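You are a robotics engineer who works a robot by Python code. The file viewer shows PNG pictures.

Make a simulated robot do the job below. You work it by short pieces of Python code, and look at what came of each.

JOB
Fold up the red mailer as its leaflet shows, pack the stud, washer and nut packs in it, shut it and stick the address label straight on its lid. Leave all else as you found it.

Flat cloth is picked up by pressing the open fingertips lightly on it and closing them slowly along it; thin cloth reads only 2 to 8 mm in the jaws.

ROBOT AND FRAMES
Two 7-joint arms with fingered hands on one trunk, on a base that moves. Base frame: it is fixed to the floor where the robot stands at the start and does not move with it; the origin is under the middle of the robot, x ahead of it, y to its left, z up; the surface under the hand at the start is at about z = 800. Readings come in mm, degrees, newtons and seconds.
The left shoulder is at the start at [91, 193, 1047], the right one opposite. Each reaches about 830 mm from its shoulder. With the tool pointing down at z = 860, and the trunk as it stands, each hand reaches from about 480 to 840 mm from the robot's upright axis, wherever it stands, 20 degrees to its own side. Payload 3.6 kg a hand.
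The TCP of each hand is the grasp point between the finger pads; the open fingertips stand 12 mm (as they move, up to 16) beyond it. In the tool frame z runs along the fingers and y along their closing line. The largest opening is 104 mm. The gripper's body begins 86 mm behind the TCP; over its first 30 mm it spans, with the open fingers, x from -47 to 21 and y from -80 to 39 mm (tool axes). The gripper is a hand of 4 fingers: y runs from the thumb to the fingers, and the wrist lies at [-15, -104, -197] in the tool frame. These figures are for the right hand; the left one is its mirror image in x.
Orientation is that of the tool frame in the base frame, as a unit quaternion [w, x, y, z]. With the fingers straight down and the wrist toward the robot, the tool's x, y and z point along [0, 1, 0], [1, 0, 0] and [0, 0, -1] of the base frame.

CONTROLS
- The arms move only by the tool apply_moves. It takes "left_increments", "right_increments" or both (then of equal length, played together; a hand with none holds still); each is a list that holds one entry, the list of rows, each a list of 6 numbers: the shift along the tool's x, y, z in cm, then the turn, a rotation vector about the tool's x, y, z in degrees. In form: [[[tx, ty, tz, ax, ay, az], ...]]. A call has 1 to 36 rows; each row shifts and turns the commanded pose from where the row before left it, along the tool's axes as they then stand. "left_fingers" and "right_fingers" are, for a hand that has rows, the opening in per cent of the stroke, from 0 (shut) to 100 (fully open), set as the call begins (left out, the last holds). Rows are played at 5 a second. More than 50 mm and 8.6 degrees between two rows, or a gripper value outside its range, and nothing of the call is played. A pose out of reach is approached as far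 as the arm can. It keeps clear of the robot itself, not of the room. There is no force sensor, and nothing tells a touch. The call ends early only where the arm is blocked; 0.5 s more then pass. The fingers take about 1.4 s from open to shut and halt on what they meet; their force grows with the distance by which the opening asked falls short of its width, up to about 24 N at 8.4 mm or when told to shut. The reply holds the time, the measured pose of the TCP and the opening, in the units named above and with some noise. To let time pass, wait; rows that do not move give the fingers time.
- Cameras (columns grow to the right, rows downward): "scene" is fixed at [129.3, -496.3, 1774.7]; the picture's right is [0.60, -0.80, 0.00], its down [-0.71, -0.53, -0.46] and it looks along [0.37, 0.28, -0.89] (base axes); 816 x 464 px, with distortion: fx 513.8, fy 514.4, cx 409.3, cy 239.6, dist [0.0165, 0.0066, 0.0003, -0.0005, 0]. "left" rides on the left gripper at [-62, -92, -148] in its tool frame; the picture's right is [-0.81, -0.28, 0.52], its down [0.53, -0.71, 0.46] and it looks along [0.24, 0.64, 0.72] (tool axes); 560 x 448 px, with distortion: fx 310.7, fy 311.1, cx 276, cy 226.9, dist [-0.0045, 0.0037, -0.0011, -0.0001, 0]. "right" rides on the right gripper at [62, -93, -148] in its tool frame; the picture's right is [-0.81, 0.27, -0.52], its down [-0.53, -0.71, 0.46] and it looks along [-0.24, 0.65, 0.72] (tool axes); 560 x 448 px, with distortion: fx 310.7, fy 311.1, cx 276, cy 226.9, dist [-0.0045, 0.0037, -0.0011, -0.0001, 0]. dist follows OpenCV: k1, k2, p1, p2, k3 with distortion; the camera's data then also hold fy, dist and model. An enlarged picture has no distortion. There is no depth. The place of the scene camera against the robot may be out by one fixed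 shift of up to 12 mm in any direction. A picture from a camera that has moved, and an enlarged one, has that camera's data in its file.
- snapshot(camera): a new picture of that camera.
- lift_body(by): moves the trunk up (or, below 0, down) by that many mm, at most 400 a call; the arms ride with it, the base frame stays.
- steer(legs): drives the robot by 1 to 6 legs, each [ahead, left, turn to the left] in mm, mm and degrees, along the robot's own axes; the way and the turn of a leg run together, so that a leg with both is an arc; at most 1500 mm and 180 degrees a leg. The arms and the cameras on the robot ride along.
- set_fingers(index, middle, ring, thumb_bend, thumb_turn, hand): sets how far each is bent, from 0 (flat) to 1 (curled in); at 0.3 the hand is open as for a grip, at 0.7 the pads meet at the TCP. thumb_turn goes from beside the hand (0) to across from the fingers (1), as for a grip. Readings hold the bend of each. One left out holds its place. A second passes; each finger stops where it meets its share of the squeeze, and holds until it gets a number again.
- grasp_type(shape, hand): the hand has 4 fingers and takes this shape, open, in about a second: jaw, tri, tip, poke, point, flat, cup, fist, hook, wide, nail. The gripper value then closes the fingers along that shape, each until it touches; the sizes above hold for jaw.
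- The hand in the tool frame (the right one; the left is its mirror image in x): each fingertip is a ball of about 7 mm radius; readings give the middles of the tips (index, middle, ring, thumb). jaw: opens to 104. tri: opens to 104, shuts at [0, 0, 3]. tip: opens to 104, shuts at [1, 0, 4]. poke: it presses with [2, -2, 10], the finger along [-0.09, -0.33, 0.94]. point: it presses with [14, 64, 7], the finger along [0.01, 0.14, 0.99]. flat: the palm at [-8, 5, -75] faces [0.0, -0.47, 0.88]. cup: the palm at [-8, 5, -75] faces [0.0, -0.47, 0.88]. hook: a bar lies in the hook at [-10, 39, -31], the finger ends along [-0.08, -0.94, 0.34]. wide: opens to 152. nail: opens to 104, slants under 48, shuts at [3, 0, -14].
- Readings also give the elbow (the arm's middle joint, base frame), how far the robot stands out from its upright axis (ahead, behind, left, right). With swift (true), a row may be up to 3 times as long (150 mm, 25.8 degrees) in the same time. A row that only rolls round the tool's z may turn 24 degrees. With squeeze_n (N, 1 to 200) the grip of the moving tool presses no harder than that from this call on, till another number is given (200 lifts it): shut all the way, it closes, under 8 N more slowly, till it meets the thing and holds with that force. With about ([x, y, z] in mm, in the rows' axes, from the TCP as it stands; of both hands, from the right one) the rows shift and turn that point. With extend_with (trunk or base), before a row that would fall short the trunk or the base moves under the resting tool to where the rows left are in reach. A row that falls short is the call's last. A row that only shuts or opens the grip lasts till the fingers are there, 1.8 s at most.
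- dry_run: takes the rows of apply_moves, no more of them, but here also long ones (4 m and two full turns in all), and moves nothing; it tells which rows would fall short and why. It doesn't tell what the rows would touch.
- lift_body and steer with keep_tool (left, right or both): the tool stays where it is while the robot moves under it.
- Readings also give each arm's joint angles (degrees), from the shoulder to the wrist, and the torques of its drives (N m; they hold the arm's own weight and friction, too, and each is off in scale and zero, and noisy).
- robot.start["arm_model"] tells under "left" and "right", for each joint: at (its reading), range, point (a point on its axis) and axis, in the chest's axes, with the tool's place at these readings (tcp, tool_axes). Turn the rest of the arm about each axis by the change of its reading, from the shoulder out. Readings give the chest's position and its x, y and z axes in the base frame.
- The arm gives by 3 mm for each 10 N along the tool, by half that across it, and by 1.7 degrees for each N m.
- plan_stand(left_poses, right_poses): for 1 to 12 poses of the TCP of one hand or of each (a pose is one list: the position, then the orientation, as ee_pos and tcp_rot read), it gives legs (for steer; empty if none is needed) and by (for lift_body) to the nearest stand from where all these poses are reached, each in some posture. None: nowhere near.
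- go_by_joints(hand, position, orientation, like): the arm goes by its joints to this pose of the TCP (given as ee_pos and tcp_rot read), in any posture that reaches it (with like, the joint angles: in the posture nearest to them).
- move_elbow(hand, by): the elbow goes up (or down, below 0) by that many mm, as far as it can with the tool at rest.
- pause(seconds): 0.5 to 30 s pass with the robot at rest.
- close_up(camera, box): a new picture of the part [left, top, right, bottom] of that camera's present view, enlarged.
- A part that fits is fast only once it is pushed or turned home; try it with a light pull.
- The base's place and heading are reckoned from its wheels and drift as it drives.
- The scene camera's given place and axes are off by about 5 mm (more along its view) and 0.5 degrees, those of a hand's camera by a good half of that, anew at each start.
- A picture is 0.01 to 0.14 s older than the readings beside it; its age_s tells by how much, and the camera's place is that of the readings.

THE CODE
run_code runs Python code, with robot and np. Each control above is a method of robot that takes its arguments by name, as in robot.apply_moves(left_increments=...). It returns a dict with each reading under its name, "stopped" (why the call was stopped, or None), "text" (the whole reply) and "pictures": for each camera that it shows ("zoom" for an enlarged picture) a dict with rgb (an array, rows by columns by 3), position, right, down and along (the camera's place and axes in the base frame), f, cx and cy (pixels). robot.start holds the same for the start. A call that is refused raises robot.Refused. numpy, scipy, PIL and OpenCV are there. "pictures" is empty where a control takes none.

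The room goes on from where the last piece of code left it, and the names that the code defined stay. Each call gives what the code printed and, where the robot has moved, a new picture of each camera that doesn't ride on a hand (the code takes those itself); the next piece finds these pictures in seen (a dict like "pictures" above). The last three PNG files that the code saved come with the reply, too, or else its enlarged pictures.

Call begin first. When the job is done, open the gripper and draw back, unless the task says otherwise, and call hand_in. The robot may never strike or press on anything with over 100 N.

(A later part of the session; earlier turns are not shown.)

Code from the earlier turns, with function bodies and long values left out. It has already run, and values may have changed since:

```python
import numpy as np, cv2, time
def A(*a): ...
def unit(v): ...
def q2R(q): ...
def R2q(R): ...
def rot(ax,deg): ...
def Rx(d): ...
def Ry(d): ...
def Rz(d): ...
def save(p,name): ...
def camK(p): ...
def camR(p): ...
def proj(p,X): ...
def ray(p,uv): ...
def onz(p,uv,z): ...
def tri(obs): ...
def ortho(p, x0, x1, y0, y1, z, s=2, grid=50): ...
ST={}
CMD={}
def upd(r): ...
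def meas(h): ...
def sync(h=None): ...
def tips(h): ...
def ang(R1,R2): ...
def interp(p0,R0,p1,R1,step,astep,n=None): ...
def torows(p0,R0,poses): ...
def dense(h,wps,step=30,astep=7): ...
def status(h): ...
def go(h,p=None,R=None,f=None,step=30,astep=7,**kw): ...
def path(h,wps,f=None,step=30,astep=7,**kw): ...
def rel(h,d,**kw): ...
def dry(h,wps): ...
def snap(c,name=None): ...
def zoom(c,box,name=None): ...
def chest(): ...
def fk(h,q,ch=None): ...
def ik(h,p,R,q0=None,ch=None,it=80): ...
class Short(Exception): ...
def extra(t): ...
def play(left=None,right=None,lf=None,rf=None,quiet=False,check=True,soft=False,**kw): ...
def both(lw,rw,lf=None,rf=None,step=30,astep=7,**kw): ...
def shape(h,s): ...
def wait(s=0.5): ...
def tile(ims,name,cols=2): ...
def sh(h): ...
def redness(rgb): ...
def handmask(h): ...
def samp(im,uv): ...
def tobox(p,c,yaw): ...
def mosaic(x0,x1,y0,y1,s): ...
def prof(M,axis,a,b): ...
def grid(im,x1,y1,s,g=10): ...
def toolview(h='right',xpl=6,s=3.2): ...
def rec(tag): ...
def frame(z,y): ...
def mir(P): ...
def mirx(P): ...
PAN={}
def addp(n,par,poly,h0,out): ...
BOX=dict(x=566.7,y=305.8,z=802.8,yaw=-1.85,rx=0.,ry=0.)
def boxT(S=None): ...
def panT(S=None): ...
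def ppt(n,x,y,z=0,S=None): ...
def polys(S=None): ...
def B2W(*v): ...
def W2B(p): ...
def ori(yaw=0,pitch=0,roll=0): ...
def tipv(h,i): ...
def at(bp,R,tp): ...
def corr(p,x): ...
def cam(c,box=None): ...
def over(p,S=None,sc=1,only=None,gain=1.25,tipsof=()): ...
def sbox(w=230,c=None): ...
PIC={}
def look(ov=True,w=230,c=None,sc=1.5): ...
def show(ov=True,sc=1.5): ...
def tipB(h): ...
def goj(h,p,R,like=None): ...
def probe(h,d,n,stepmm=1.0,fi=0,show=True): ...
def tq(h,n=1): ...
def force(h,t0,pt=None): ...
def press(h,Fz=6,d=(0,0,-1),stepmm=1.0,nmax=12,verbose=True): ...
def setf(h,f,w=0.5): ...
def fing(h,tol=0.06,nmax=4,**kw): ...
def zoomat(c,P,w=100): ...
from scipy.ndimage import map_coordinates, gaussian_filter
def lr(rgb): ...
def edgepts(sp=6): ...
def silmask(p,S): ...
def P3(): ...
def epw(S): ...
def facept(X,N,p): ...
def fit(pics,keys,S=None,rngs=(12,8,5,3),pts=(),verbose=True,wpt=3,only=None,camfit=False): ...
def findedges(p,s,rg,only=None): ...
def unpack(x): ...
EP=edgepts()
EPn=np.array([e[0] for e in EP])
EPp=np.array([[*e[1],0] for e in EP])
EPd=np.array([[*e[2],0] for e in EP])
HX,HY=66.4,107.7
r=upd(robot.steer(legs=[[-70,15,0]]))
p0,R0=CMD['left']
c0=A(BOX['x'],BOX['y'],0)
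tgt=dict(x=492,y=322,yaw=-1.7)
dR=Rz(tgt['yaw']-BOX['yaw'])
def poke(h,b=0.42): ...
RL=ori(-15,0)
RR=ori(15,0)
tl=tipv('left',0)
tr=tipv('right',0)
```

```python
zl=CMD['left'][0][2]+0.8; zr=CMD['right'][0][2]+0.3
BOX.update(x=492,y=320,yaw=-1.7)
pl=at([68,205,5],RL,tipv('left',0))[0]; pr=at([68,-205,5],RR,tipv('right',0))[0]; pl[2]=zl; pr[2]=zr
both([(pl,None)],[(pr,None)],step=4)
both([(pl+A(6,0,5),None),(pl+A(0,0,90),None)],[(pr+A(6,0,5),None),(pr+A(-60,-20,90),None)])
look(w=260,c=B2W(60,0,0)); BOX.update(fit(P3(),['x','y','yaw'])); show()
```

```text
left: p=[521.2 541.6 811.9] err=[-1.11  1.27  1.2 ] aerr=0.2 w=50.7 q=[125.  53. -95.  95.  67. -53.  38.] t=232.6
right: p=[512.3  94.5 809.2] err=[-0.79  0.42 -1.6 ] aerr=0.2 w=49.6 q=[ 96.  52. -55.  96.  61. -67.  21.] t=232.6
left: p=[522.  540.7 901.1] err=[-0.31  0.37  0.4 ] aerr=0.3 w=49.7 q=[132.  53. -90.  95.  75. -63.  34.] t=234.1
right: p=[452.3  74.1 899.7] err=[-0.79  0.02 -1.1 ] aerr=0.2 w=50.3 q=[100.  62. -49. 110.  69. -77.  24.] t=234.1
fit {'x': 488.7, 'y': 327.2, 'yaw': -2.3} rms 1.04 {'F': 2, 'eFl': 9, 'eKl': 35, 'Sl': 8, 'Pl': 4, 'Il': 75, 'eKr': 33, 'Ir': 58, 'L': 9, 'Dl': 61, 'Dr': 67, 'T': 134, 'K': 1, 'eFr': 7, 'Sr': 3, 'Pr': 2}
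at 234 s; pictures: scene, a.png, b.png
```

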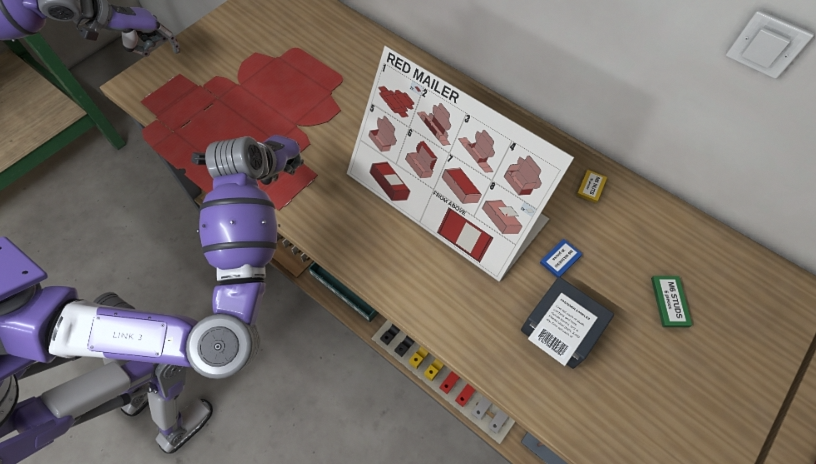

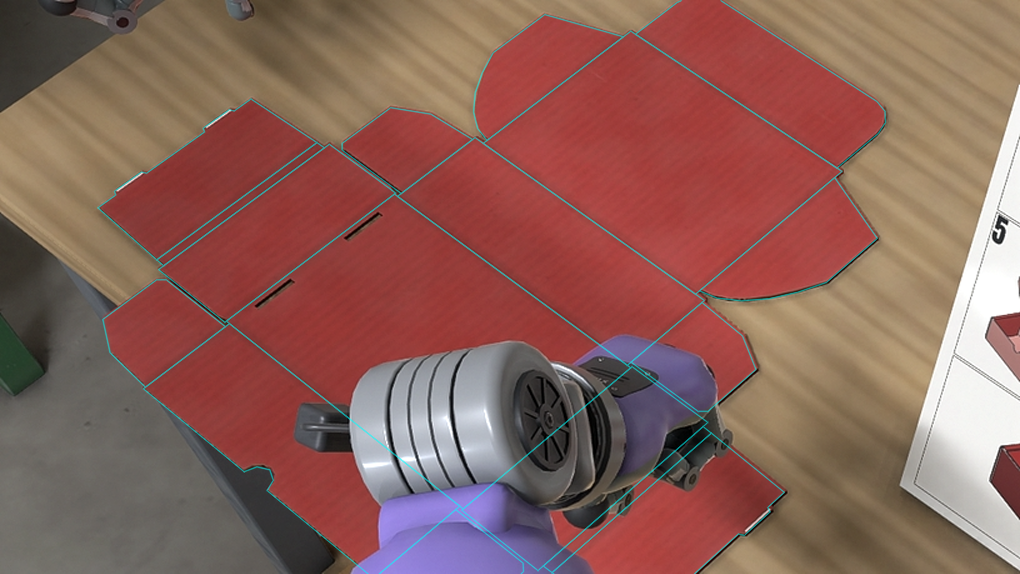

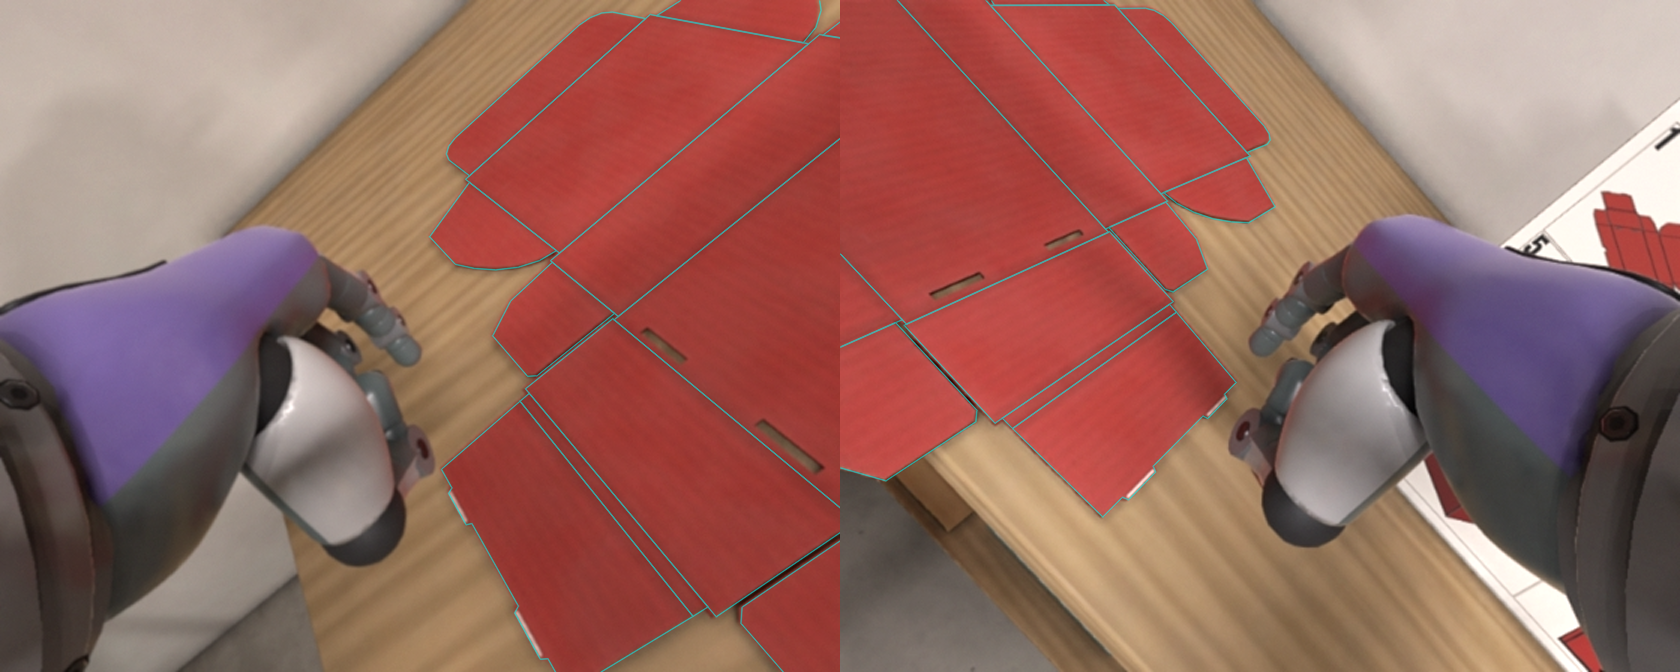

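```python
def nailhook(h):
    shape(h,'nail'); wait(1.5); setf(h,40); fing(h,index=0,middle=0,ring=0,nmax=5); print(h,ST[h+'_fingertips'])
shape('left','tip'); wait(1.5); setf('left',85); nailhook('right')
RL=ori(-80,0); RR=ori(0,-15); tr=tipv('right',3)
go('left',*at([-25,42,60],RL,[0,0,3])); go('left',*at([-25,42,9],RL,[0,0,3]))
press('left',8,stepmm=1.5)
def arcF(th,r=54,Y=-55,off=8.5):
    c,s=np.cos(np.radians(th)),np.sin(np.radians(th)); return A(-HX-r*c-off*s,Y,r*s-off*c)
path('right',[at([-155,-55,70],RR,tr),at([-155,-55,-13],RR,tr),at([-121,-55,-13],RR,tr)])
print(tipB('right'))
t0=tq('right',3)
for th in (0,5,10,20,30,45):
    go('right',*at(arcF(th),RR,tr),step=5,quiet=True); print(th,force('right',t0,tips('right')[3]).round(1),tipB('right')[3]-arcF(th),tipv('right',3))
BOX['F']=45; look()
```

```text
right [[11.4, 96.0, -24.2], [-11.3, 108.4, -20.6], [-31.5, 97.4, -24.4], [0.8, -29.2, -15.1]]
left: p=[464.4 371.7 866.9] err=[-1.01  1.51  1.3 ] aerr=0.1 w=85.8 q=[122.  34. -82.  83. 108. -66. -38.] t=251.9
left: p=[464.3 371.6 813.9] err=[-1.11  1.41 -0.7 ] aerr=0.1 w=85.8 q=[116.  34. -82.  83. 105. -62. -40.] t=252.7
0 F [ 0.1 -0.2  0. ] err [-2.41  1.41  0.9 ] tipz [ 7.2 58.4 66.1  8.3]
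1 F [-0.2  0.1  0.5] err [-1.81  0.51  1.3 ] tipz [ 6.1 57.3 65.   7.2]
2 F [ 0.3 -0.5  2.6] err [-1.71  1.71  2.5 ] tipz [ 6.5 57.  64.6  6.8]
3 F [-0.5  0.1  4.6] err [-1.81  1.31  4.3 ] tipz [ 5.7 57.3 64.9  7. ]
4 F [-1.2  3.2  9.7] err [-0.41  2.21  7.5 ] tipz [ 7.1 63.1 70.2  7.4]
right: p=[397.4 275.7 782.4] err=[-0.31  0.71 -0.17] aerr=0.3 w=110.7 q=[ 91.  34. -76. 128.  11. -98.  81.] t=258.5
[[  -2.81  -43.44   28.04]
 [  10.11  -66.14   27.89]
 [  -1.49  -86.34   28.81]
 [-121.34  -54.28  -13.2 ]]
0 [-0.1  0.5 -0.2] [-0.1   1.89 -0.24] [  0.8 -29.2 -15.1]
5 [ 0.2 -0.9 -1.9] [-0.85  1.54 -1.68] [  0.8 -29.2 -15.1]
10 [-0.3 -0.1 -2.7] [-0.31  1.61 -1.9 ] [  1.1 -29.9 -14. ]
20 [ 0.  -0.5 -4.9] [-1.43  1.43 -3.15] [  1.1 -29.9 -14. ]
30 [-1.8 -2.2 -5.9] [-2.11  1.47 -5.21] [  0.9 -31.4 -14.3]
45 [-2.3 -2.5 -6.2] [-1.99 -0.27 -3.92] [ -0.1 -30.9 -14.6]
at 264 s; pictures: scene, a.png, b.png
```

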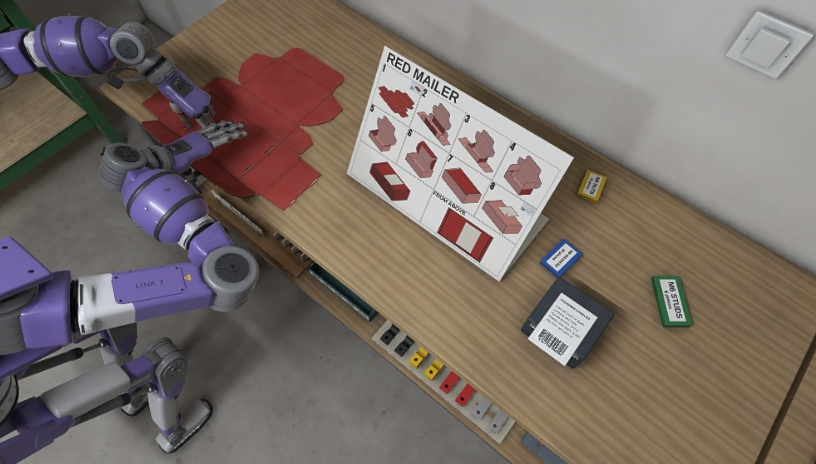

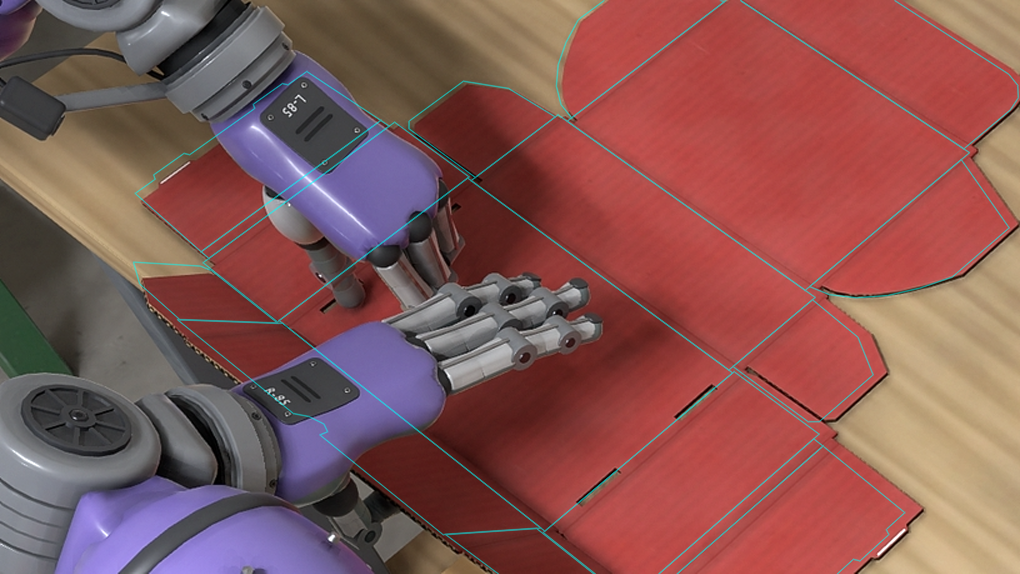

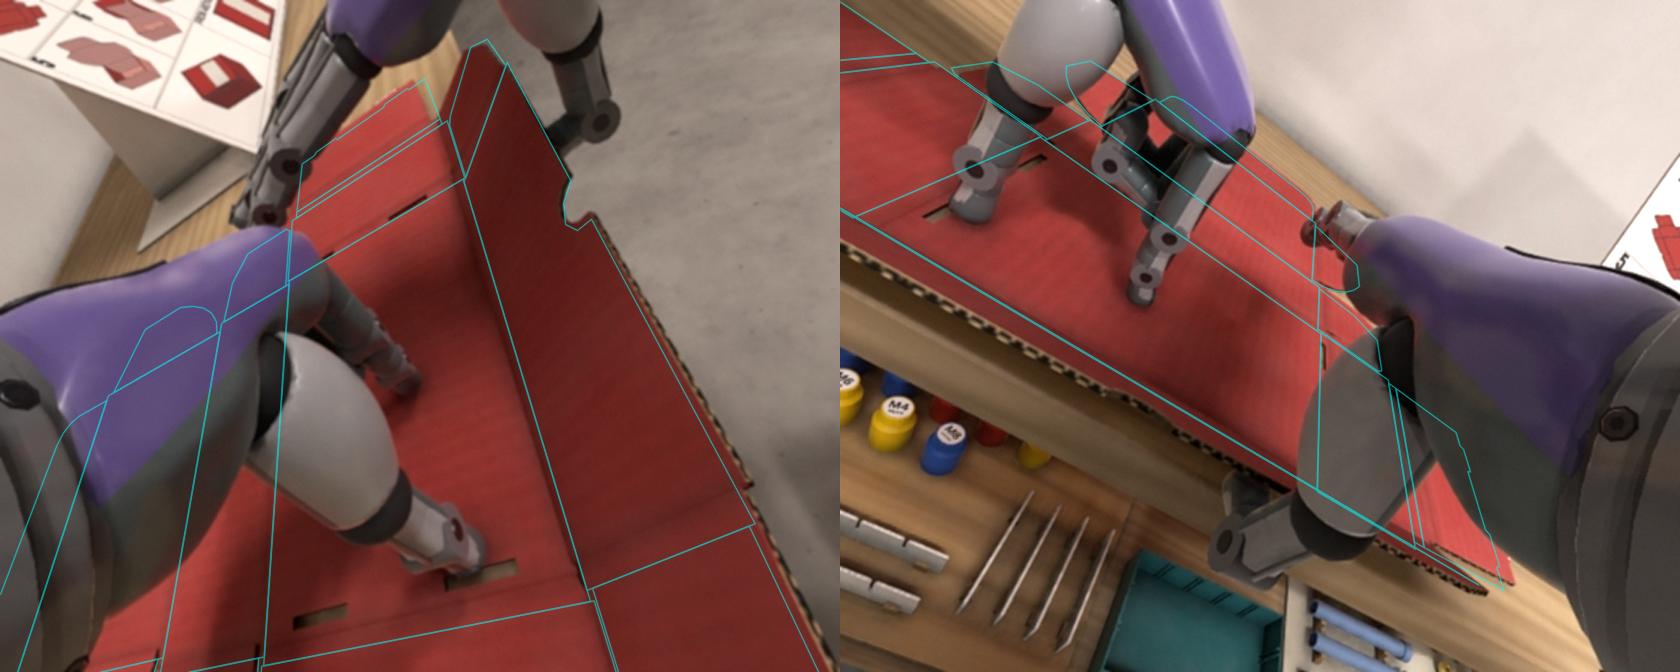

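```python
BOX['F']=40
BOX.update(fit(P3(),['x','y','yaw'],only=['Il','Ir','Dl','Dr','T','eKl','eKr','Sl','Sr']))
print(tipB('left'),ST['left_fingertips'],tipB('right')[3])
rel('right',[-25,0,-25],step=8)
look(); 
best=None
for f in (5,15,25,35):
    S=dict(BOX); S['F']=f; fit(P3(),['F'],S,only=['F','eFl','eFr'])
```

```text
fit {'x': 490.9, 'y': 319.7, 'yaw': -1.1} rms 0.84 {'eKl': 24, 'Sl': 4, 'Il': 27, 'eKr': 21, 'Sr': 1, 'Ir': 46, 'Dl': 20, 'Dr': 30, 'T': 37}
[[-22.56  18.68   6.58]
 [-19.27  57.23  71.8 ]
 [ -3.64  61.17  79.46]
 [-35.81  94.05   7.37]] [[-0.4, 33.5, 6.8], [9.3, -3.1, -58.9], [25.4, -4.4, -66.5], [-1.5, -43.0, 4.9]] [-116.01  -45.49   28.25]
right: p=[382.6 275.4 801.8] err=[-0.51  0.82 -0.95] aerr=0.2 w=110.5 q=[  92.   34.  -75.  133.   12. -102.   81.] t=265.7
fit {'F': 15.7} rms 0.54 {'F': 30, 'eFl': 6, 'eFr': 10}
fit {'F': 15.7} rms 0.53 {'F': 30, 'eFl': 6, 'eFr': 10}
fit {'F': 15.7} rms 0.54 {'F': 30, 'eFl': 6, 'eFr': 10}
fit {'F': 15.7} rms 0.54 {'F': 30, 'eFl': 6, 'eFr': 10}
at 266 s; pictures: scene, a.png, b.png
```

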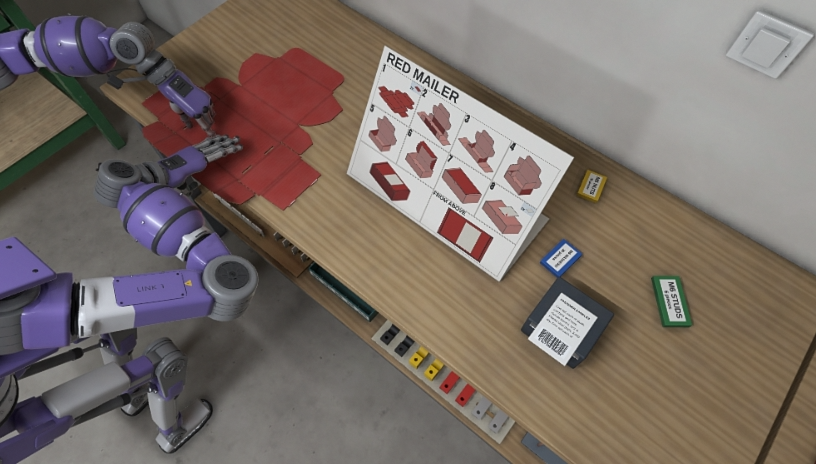

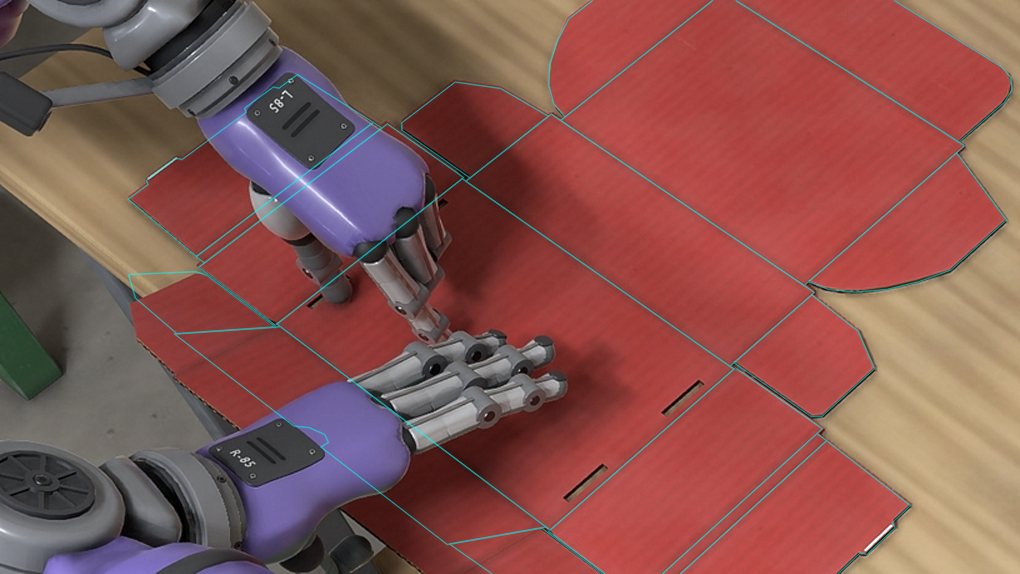

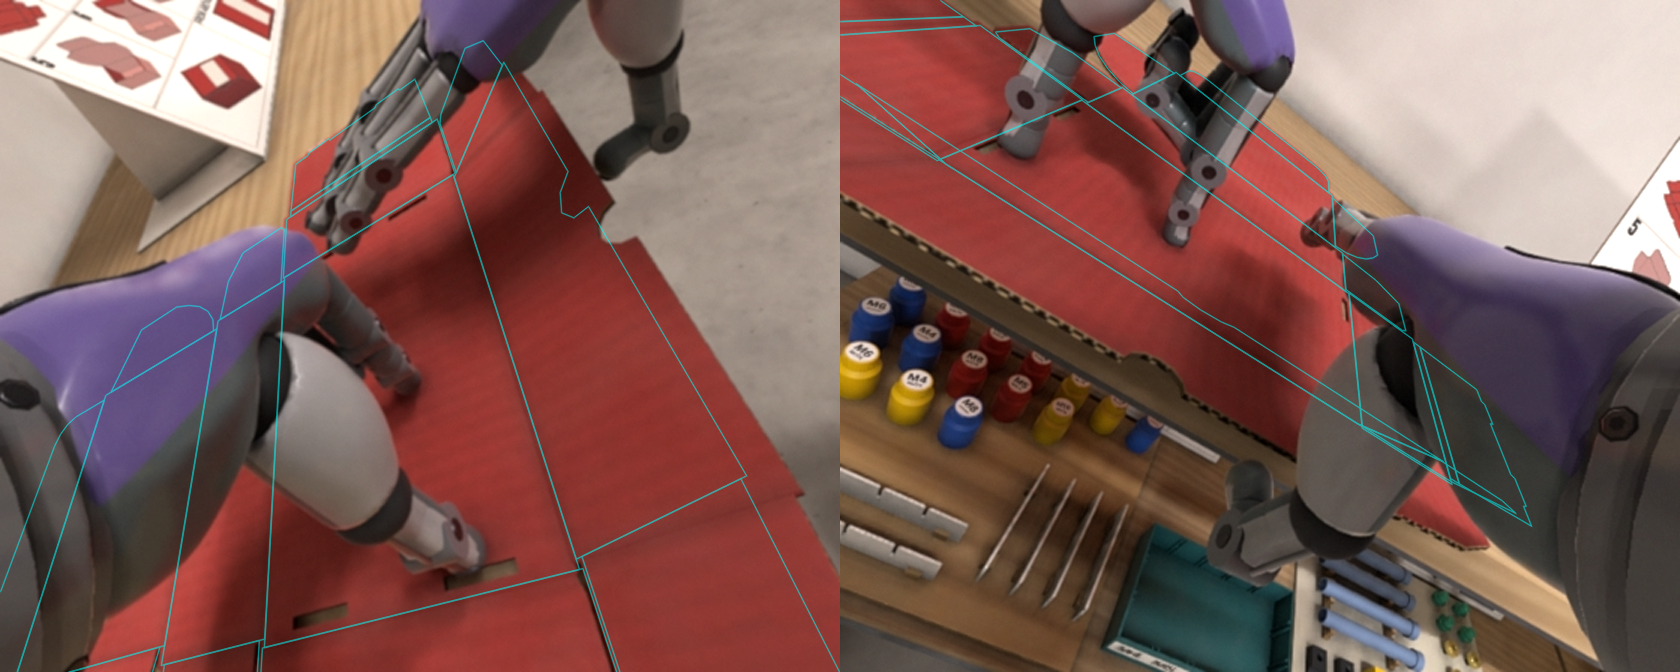

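```python
BOX['F']=15.7
rel('right',[-15,-30,30],quiet=True)
rel('left',[0,0,60])
def knuckle(h):
    shape(h,'poke'); wait(1.5); fing(h,index=1.0,middle=1.0,ring=1.0); print(h,ST[h+'_fingertips'],ST[h+'_bend'])
knuckle('left')
fing('right',index=1,middle=1,ring=1,nmax=5); print(ST['right_fingertips'],ST['right_bend'])
KN=A(0,35,-28)   # index PIP centre
RL=ori(-80,12)
go('left',*at([-35,15,60],RL,KN)); go('left',*at([-35,15,16],RL,KN))
press('left',18,stepmm=1.5,nmax=14); print(ST['left_fingertips'],W2B(meas('left')[0]+meas('left')[1]@KN))
look()
```

```text
left: p=[464.5 371.5 867.6] err=[-0.91  1.31  0.5 ] aerr=0.2 w=77.5 q=[122.  34. -82.  83. 108. -66. -38.] t=268.0
left [[-4.3, -13.2, -18.0], [10.2, -7.7, -57.4], [25.5, -8.7, -62.8], [-4.8, -3.0, -40.7]] [0.82, 1.0, 1.0, 1.0, 1.0]
[[4.8, -4.9, -58.6], [-10.2, -8.1, -55.6], [-24.6, -10.2, -61.8], [1.8, -29.0, -14.9]] [1.0, 0.99, 1.0, 0.41, 1.0]
left: p=[449.9 376.3 843.6] err=[-0.13  1.37  1.11] aerr=0.4 w=10.3 q=[125.  31. -88.  85. 101. -70. -29.] t=285.0
left: p=[450.2 376.5 800.4] err=[0.17 1.57 1.91] aerr=0.3 w=10.3 q=[120.  31. -89.  85.  98. -66. -30.] t=285.9
0 F [-0.   0.1  0.5] err [-0.63  0.87  2.01] tipz [16.8 54.2 59.7 36.8]
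1 F [-0.1  0.2  0.3] err [-1.13  1.17  1.01] tipz [14.3 51.7 57.2 34.3]
2 F [-0.4 -0.   0.9] err [-1.03  2.07  1.61] tipz [13.4 50.8 56.3 33.4]
3 F [-0.1 -0.1  0.3] err [0.07 1.97 1.31] tipz [11.6 49.  54.5 31.6]
4 F [-0.2 -0.2  1.7] err [0.07 0.87 1.91] tipz [10.7 48.1 53.6 30.7]
5 F [-0.6  0.1  4.5] err [0.07 0.67 2.91] tipz [10.6 47.6 53.1 30.2]
6 F [-0.7  0.5  6.3] err [-1.23 -0.03  3.61] tipz [ 9.8 46.8 52.3 29.6]
7 F [ 0.5 -0.6  7.8] err [-1.23 -0.13  4.91] tipz [ 9.5 46.6 52.2 29.5]
8 F [-1.2 -0.6 12. ] err [-1.23 -0.33  6.21] tipz [ 9.3 46.4 52.  29.3]
9 F [-0.9  0.8 14.8] err [-1.23 -0.13  7.51] tipz [ 9.1 46.2 51.8 29.1]
10 F [-2.3  0.5 16.3] err [-1.13 -0.33  8.91] tipz [ 9.  46.2 51.8 29. ]
11 F [-3.1  1.2 18.8] err [-1.13 -0.53 10.21] tipz [ 9.8 46.  51.6 28.8]
[[-3.5, -14.4, -19.2], [10.2, -7.7, -57.4], [25.5, -8.7, -62.8], [-5.8, -3.7, -40.8]] [-36.26  14.57   8.5 ]
at 292 s; pictures: scene, a.png, b.png
```

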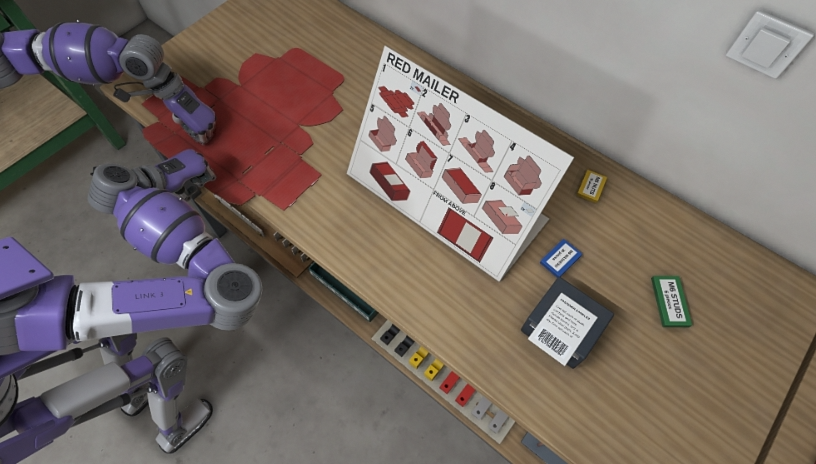

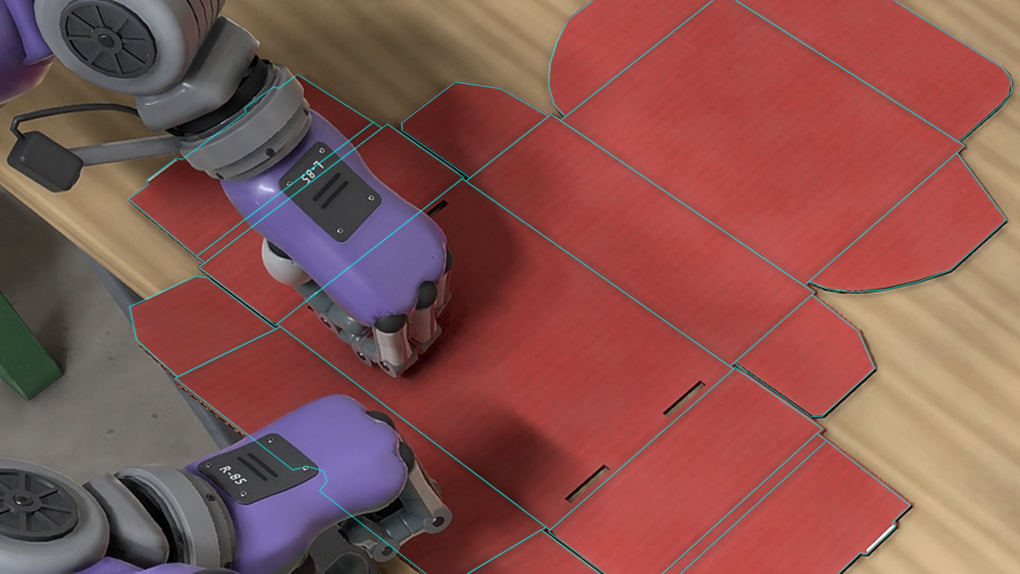

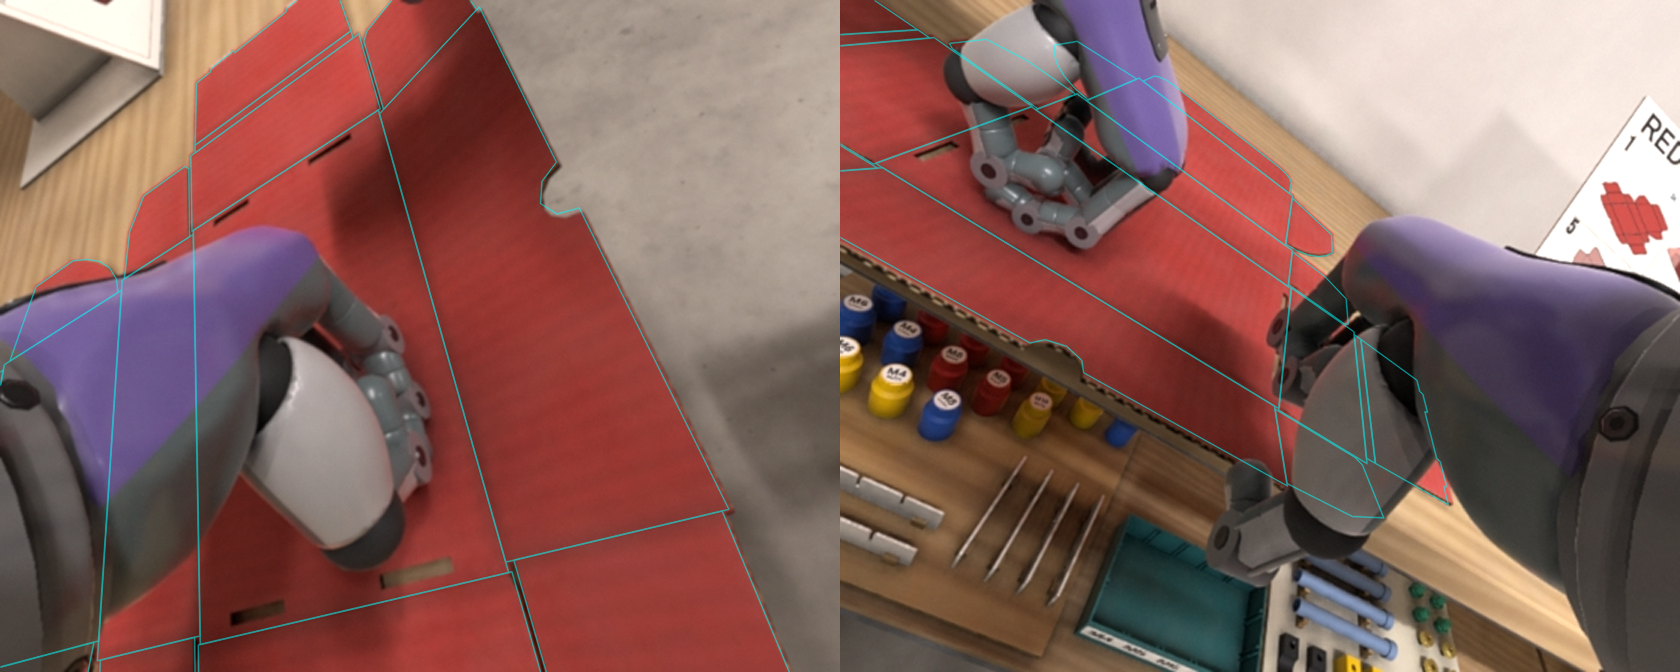

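```python
def hold(h,X,Y,R,over=9,hi=45,pt=None):
    pt=KN if pt is None else pt
    p=W2B(CMD[h][0]+CMD[h][1]@pt)
    w=[]
    if p[2]<hi: w.append((CMD[h][0]+A(0,0,hi-p[2]),None))
    path(h,w+[at([X,Y,max(hi,0)],R,pt),at([X,Y,16],R,pt)],quiet=True)
    t0=tq(h)
    go(h,*at([X,Y,8.7-over],R,pt),step=3,quiet=True); print('hold',h,force(h,t0).round(1),W2B(meas(h)[0]+meas(h)[1]@pt))
hold('left',8,15,ori(-88,12),over=10)
RR=ori(0,-15); tr=tipv('right',3)
path('right',[at([-150,-55,20],RR,tr),at([-150,-55,0],RR,tr),at(arcF(10),RR,tr)])
t0=tq('right',2)
for th in (20,30,45,60,75,90,100):
    go('right',*at(arcF(th),RR,tr),step=5,quiet=True); print(th,force('right',t0,tips('right')[3]).round(1),tipB('right')[3]-arcF(th),tipv('right',3))
BOX['F']=95; look(); S=fit(P3(),['x','y','yaw'],only=['Il','Ir','Dl','Dr','T','eKl','eKr','Sl','Sr']); BOX.update(S); BOX.update(fit(P3(),['F'],only=['F','eFl','eFr'])); show()
```

```text
hold left [-2.2  4.1 19.5] [ 6.78 16.88  8.94]
right: p=[398.6 266.2 796.2] err=[-2.04  1.58 -0.52] aerr=0.3 w=34.6 q=[ 92.  36. -75. 130.  13. -96.  80.] t=296.2
20 [-0.   0.7 -2.2] [-0.29  0.69 -2.56] [  1.8 -29.  -14.9]
30 [ 0.1 -0.2 -4.4] [-1.39  0.31 -3.79] [  0.3 -30.1 -13.6]
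45 [-1.4 -0.1 -6.1] [-1.   -0.49 -4.66] [  0.6 -30.2 -13.7]
60 [-4.  -1.6 -4.9] [-0.41 -1.09 -4.6 ] [  0.6 -30.2 -13.7]
75 [-4.7 -1.7 -4.6] [-2.22  0.27 -3.65] [  0.6 -30.2 -13.7]
90 [-5.1 -1.3 -4.7] [-1.56 -0.9  -2.5 ] [  0.6 -30.2 -13.7]
100 [-5.9 -1.5 -3.8] [-1.1   0.55 -3.  ] [  0.6 -30.2 -13.7]
fit {'x': 493.4, 'y': 317.2, 'yaw': 0.5} rms 0.87 {'eKl': 24, 'Sl': 6, 'Il': 27, 'eKr': 33, 'Sr': 22, 'Ir': 64, 'Dl': 15, 'Dr': 37, 'T': 54}
fit {'F': 131.5} rms 0.68 {'F': 31, 'eFr': 1}
at 303 s; pictures: scene, a.png, b.png
```

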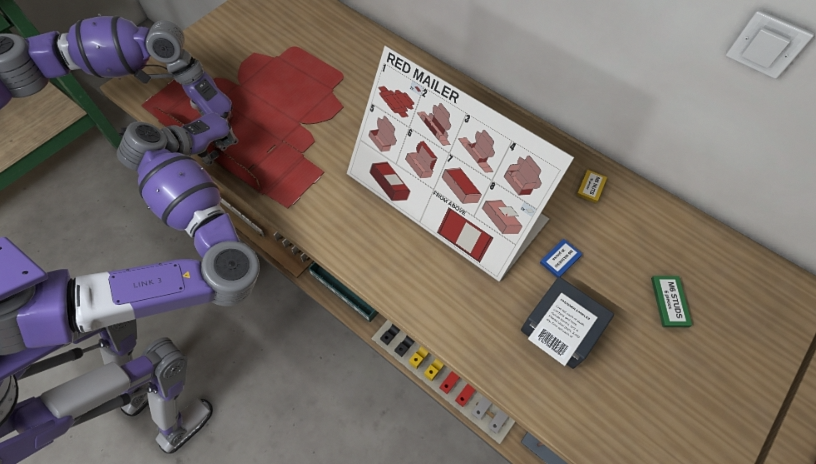

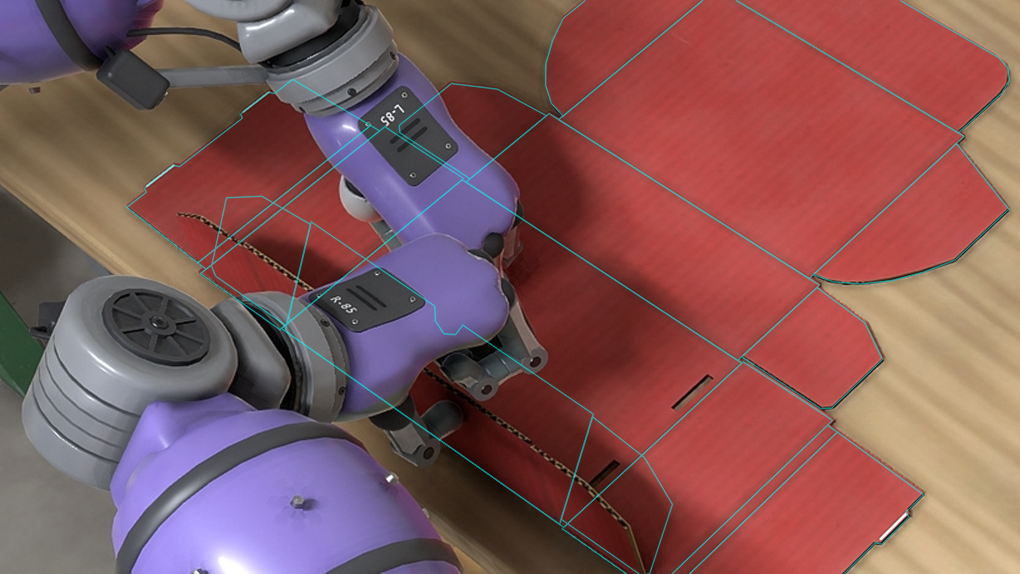

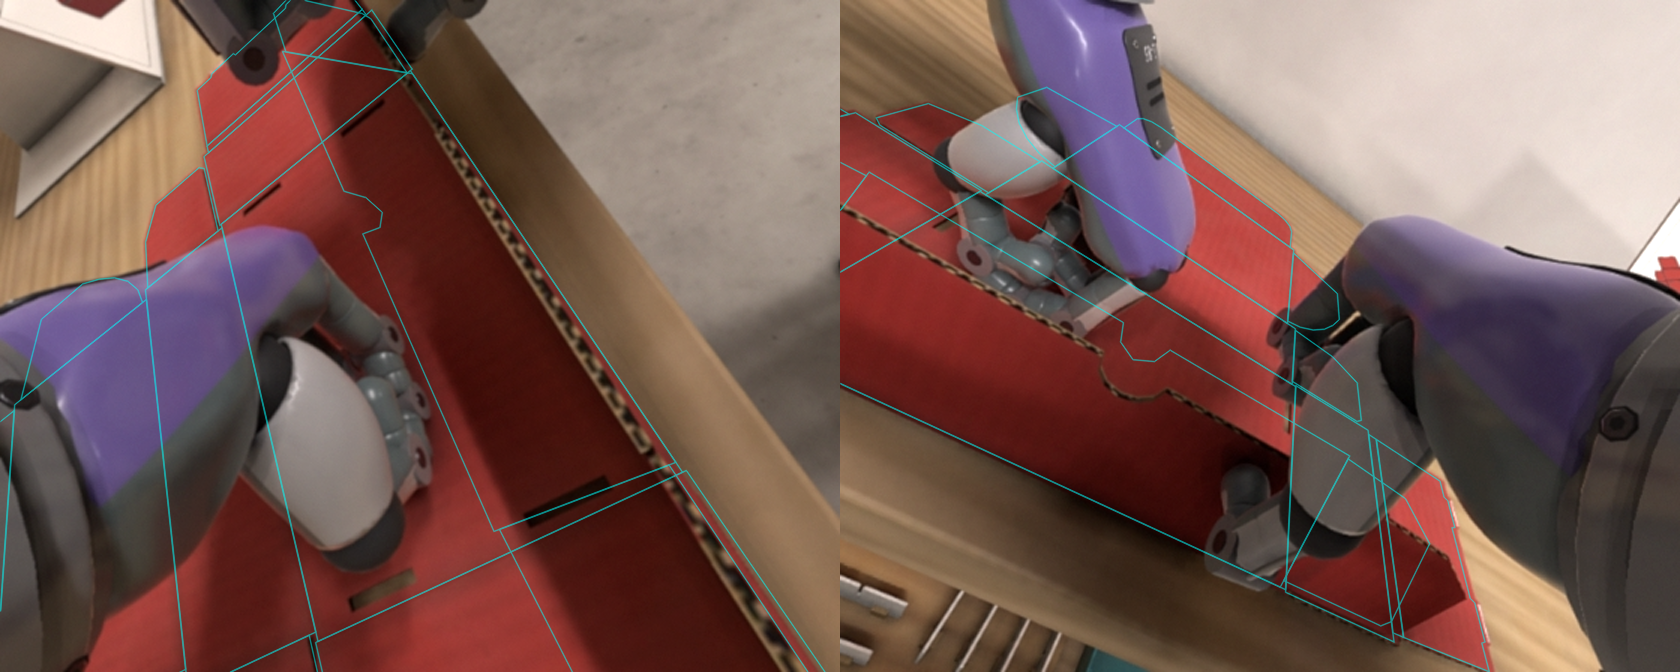

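```python
lib10=r'''
from matplotlib.path import Path as MPath
'''
lib10=r'''
def inpoly(P,q):
    a=P; b=np.roll(P,-1,0); x=q[:,0:1]; y=q[:,1:2]
    with np.errstate(all='ignore'):
        c=((a[:,1]>y)!=(b[:,1]>y))&(x<(b[:,0]-a[:,0])*(y-a[:,1])/(b[:,1]-a[:,1])+a[:,0])
    return c.sum(1)%2==1
def cutmask():
    m=np.ones(len(EP),bool)
    for i,(n,p,d,no) in enumerate(EP):
        q=(p+no*0.6)[None]
        for k,P in PAN.items():
            if k!=n and inpoly(P['poly'],q)[0]: m[i]=False
    return m
CUT=cutmask()
def visible(p,X,T,names):
    o=A(p['position']); vis=np.ones(len(X),bool); L=np.linalg.norm(X-o,axis=1)
    for n,(t,R) in T.items():
        ol=(o-t)@R; Xl=(X-t)@R
        with np.errstate(all='ignore'): s=ol[2]/(ol[2]-Xl[:,2])
        c=(s>0)&((1-s)*L>2.5)&(names!=n)
        if c.any():
            q=ol[:2]+(Xl[c,:2]-ol[:2])*s[c,None]; idx=np.where(c)[0]; vis[idx[inpoly(PAN[n]['poly'],q)]]=False
    return vis
def desc(n):
    out=[n]
    for k,p in PAN.items():
        if p['par']==n: out+=desc(k)
    return out
def prep(p,sigs=(1.2,4)):
    if 'E' in p: return
    f=cv2.GaussianBlur(p['rgb'],(0,0),0.6).astype(np.float32)+4
    rd=np.clip((np.log(f[...,0]/f[...,1])-0.3)/0.5,0,1)
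    gx=cv2.Sobel(rd,cv2.CV_32F,1,0,ksize=3)/8; gy=cv2.Sobel(rd,cv2.CV_32F,0,1,ksize=3)/8; g=np.hypot(gx,gy)+1e-6
    ppm=p['f']/np.linalg.norm(B2W(0,0,30)-p['position'])
    gm=np.where(g>0.03,g,0); c2=gm*(gx*gx-gy*gy)/g**2; s2=gm*2*gx*gy/g**2
    p['E']={s:[cv2.GaussianBlur(im,(0,0),max(s*ppm,0.8))*max(s*ppm,0.8)*2.5 for im in (c2,s2)] for s in sigs}
def escore(pics,S,sig,sel=None):
    T=panT(S); m=CUT if sel is None else CUT&sel; nm=EPn[m]; X=np.zeros((m.sum(),3)); D=X.copy()
    for n,(t,R) in T.items():
        k=nm==n
        if k.any(): X[k]=t+EPp[m][k]@R.T; D[k]=EPd[m][k]@R.T
    tot=0
    for p in pics:
        prep(p); uv=proj(p,X); d=proj(p,X+D)-uv; H,W=p['rgb'].shape[:2]
        ok=~np.isnan(uv+d).any(1); ok[ok]=(uv[ok,0]>0)&(uv[ok,0]<W-1)&(uv[ok,1]>0)&(uv[ok,1]<H-1)
        if not ok.any(): continue
        ok[ok]=visible(p,X[ok],T,nm[ok]); uv=uv[ok]; d=d[ok]; l2=(d*d).sum(1)+1e-9
        c2=(d[:,1]**2-d[:,0]**2)/l2; s2=-2*d[:,0]*d[:,1]/l2
        a,b=[map_coordinates(im,[uv[:,1],uv[:,0]],order=1) for im in p['E'][sig]]
        v=a*c2+b*s2-0.5*np.abs(a*s2-b*c2)
        tot+=np.tanh(np.maximum(v,0)*1.2).sum()
    return tot
def scan(k,lo,hi,pics=None,S=None,own=False,verbose=True,step=2):
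    pics=pics or P3(); S=dict(S or BOX)
    sel=None if k not in PAN else np.isin(EPn,[k] if own else desc(k))
    def f(v,sig): S[k]=float(v); return escore(pics,S,sig,sel)
    vs=np.arange(lo,hi+1e-6,step); sc=np.array([f(v,4)+f(v,1.2) for v in vs]); v0=vs[sc.argmax()]
    v2=np.linspace(v0-step*1.5,v0+step*1.5,13); s2=np.array([f(v,1.2) for v in v2]); S[k]=float(v2[s2.argmax()])
    if verbose: print('scan',k,round(S[k],1),'score %.0f'%s2.max(),'median %.0f'%(np.median(sc)/2))
    return S
def efit(keys,pics=None,S=None,sigs=(4,1.2),verbose=True,only=None):
    from scipy.optimize import minimize
    pics=pics or P3(); S=dict(S or BOX); sel=None if only is None else np.isin(EPn,only)
    sc=A([{'x':1,'y':1,'z':1,'yaw':0.4,'rx':0.4,'ry':0.4,'K':0.5,'L':0.6}.get(k,1.2) for k in keys]); x=A([S[k] for k in keys])/sc
    for sig in sigs:
        def f(x): S.update(zip(keys,map(float,x*sc))); return -escore(pics,S,sig,sel)
        r=minimize(f,x,method='Nelder-Mead',options=dict(initial_simplex=np.vstack([x,x+np.eye(len(x))*sig*1.2]),xatol=0.15,fatol=0.05,maxfev=70*len(x))); x=r.x
    f(x)
    if verbose: print('efit',{k:round(S[k],1) for k in keys},'score %.0f'%-r.fun)
    return S
POSE=['x','y','yaw']
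'''
open('lib10.py','w').write(lib10); exec(lib10)
t=time.time(); BOX.update(scan('F',60,130)); print(time.time()-t)
path('right',[at(arcF(th,r=54),RR,tr) for th in (90,75,60)]+[at([-135,-55,45],RR,tr)],step=6)
look(); BOX.update(scan('F',40,110)); BOX.update(efit(POSE+['F'])); show(); print(time.time()-t)
```

```text
scan F 97.0 score 78 median 38
0.7413668632507324
right: p=[390.8 259.8 839.5] err=[ 0.09  1.13 -1.21] aerr=0.4 w=34.6 q=[  96.   37.  -70.  134.   20. -102.   78.] t=306.1
scan F 61.5 score 61 median 11
efit {'x': 494.3, 'y': 317.8, 'yaw': 0.4, 'F': 60.6} score 253
16.197720289230347
at 306 s; pictures: scene, a.png, b.png
```

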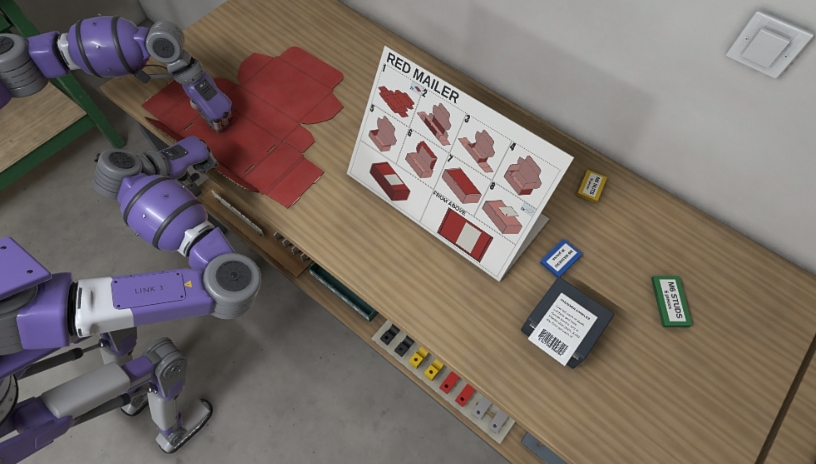

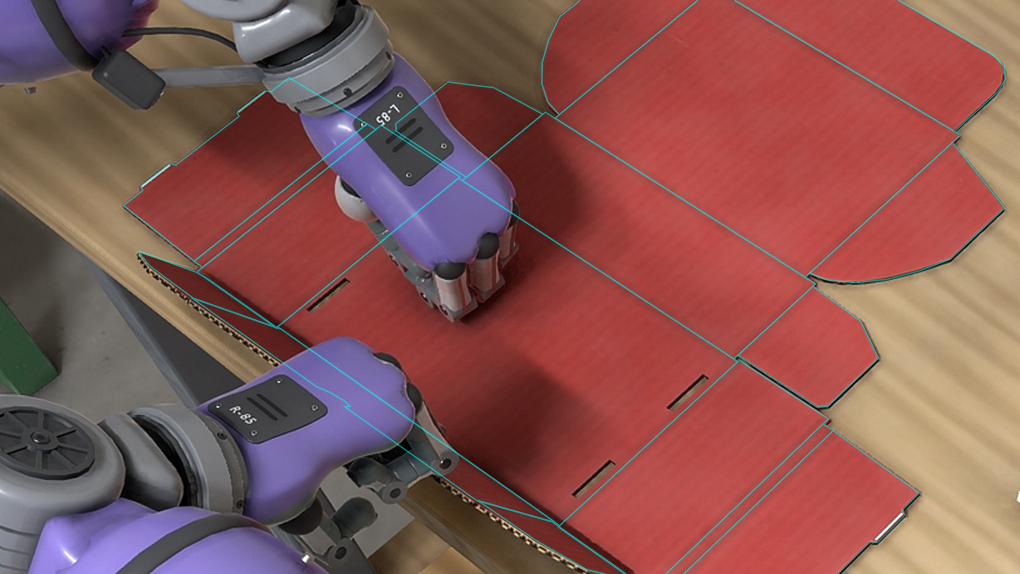

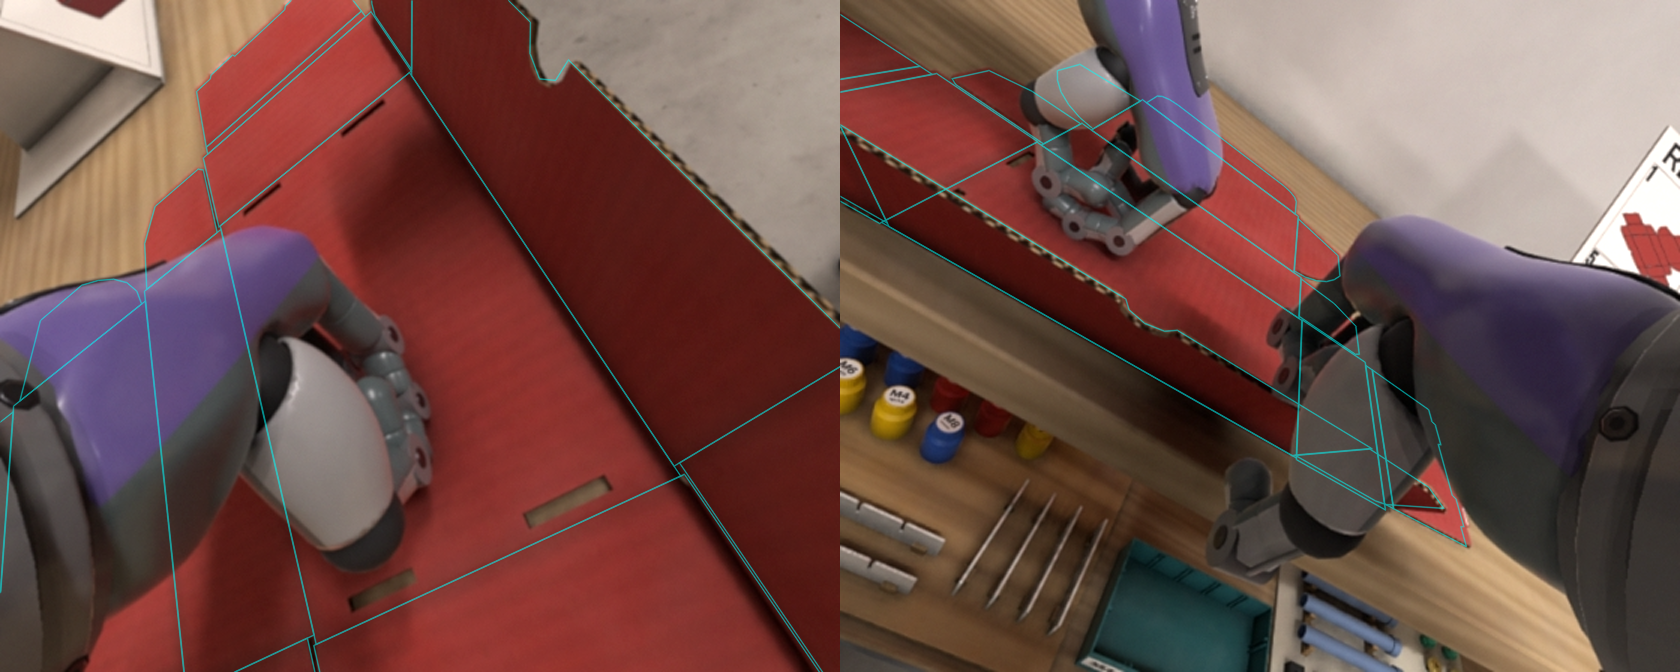

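```python
hold('left',25,15,ori(-88,12),over=11)
RR=ori(0,-15)
path('right',[at(arcF(th,r=52),RR,tr) for th in (55,70,85,100,110,120,130,135)],step=6)
print(tipB('right')[3]-arcF(135,r=52))
look(); BOX.update(fit(P3(),POSE,only=['Il','Ir','Dl','Dr','T','eKl','eKr','Sl','Sr'])); BOX.update(scan('F',100,150)); show()
```

```text
hold left [-1.3  1.1 18.5] [23.75 15.66  8.52]
right: p=[488.8 262.9 839.1] err=[-2.2   1.89  0.61] aerr=0.4 w=35.7 q=[100.  34. -69. 113.  24. -86.  69.] t=313.9
[-2.79  0.25 -1.26]
fit {'x': 495.3, 'y': 316.6, 'yaw': 1.6} rms 1.24 {'eKl': 16, 'Il': 31, 'eKr': 36, 'Sr': 4, 'Ir': 40, 'Dl': 14, 'Dr': 47, 'T': 51}
scan F 135.0 score 44 median 19
at 314 s; pictures: scene, a.png, b.png
```

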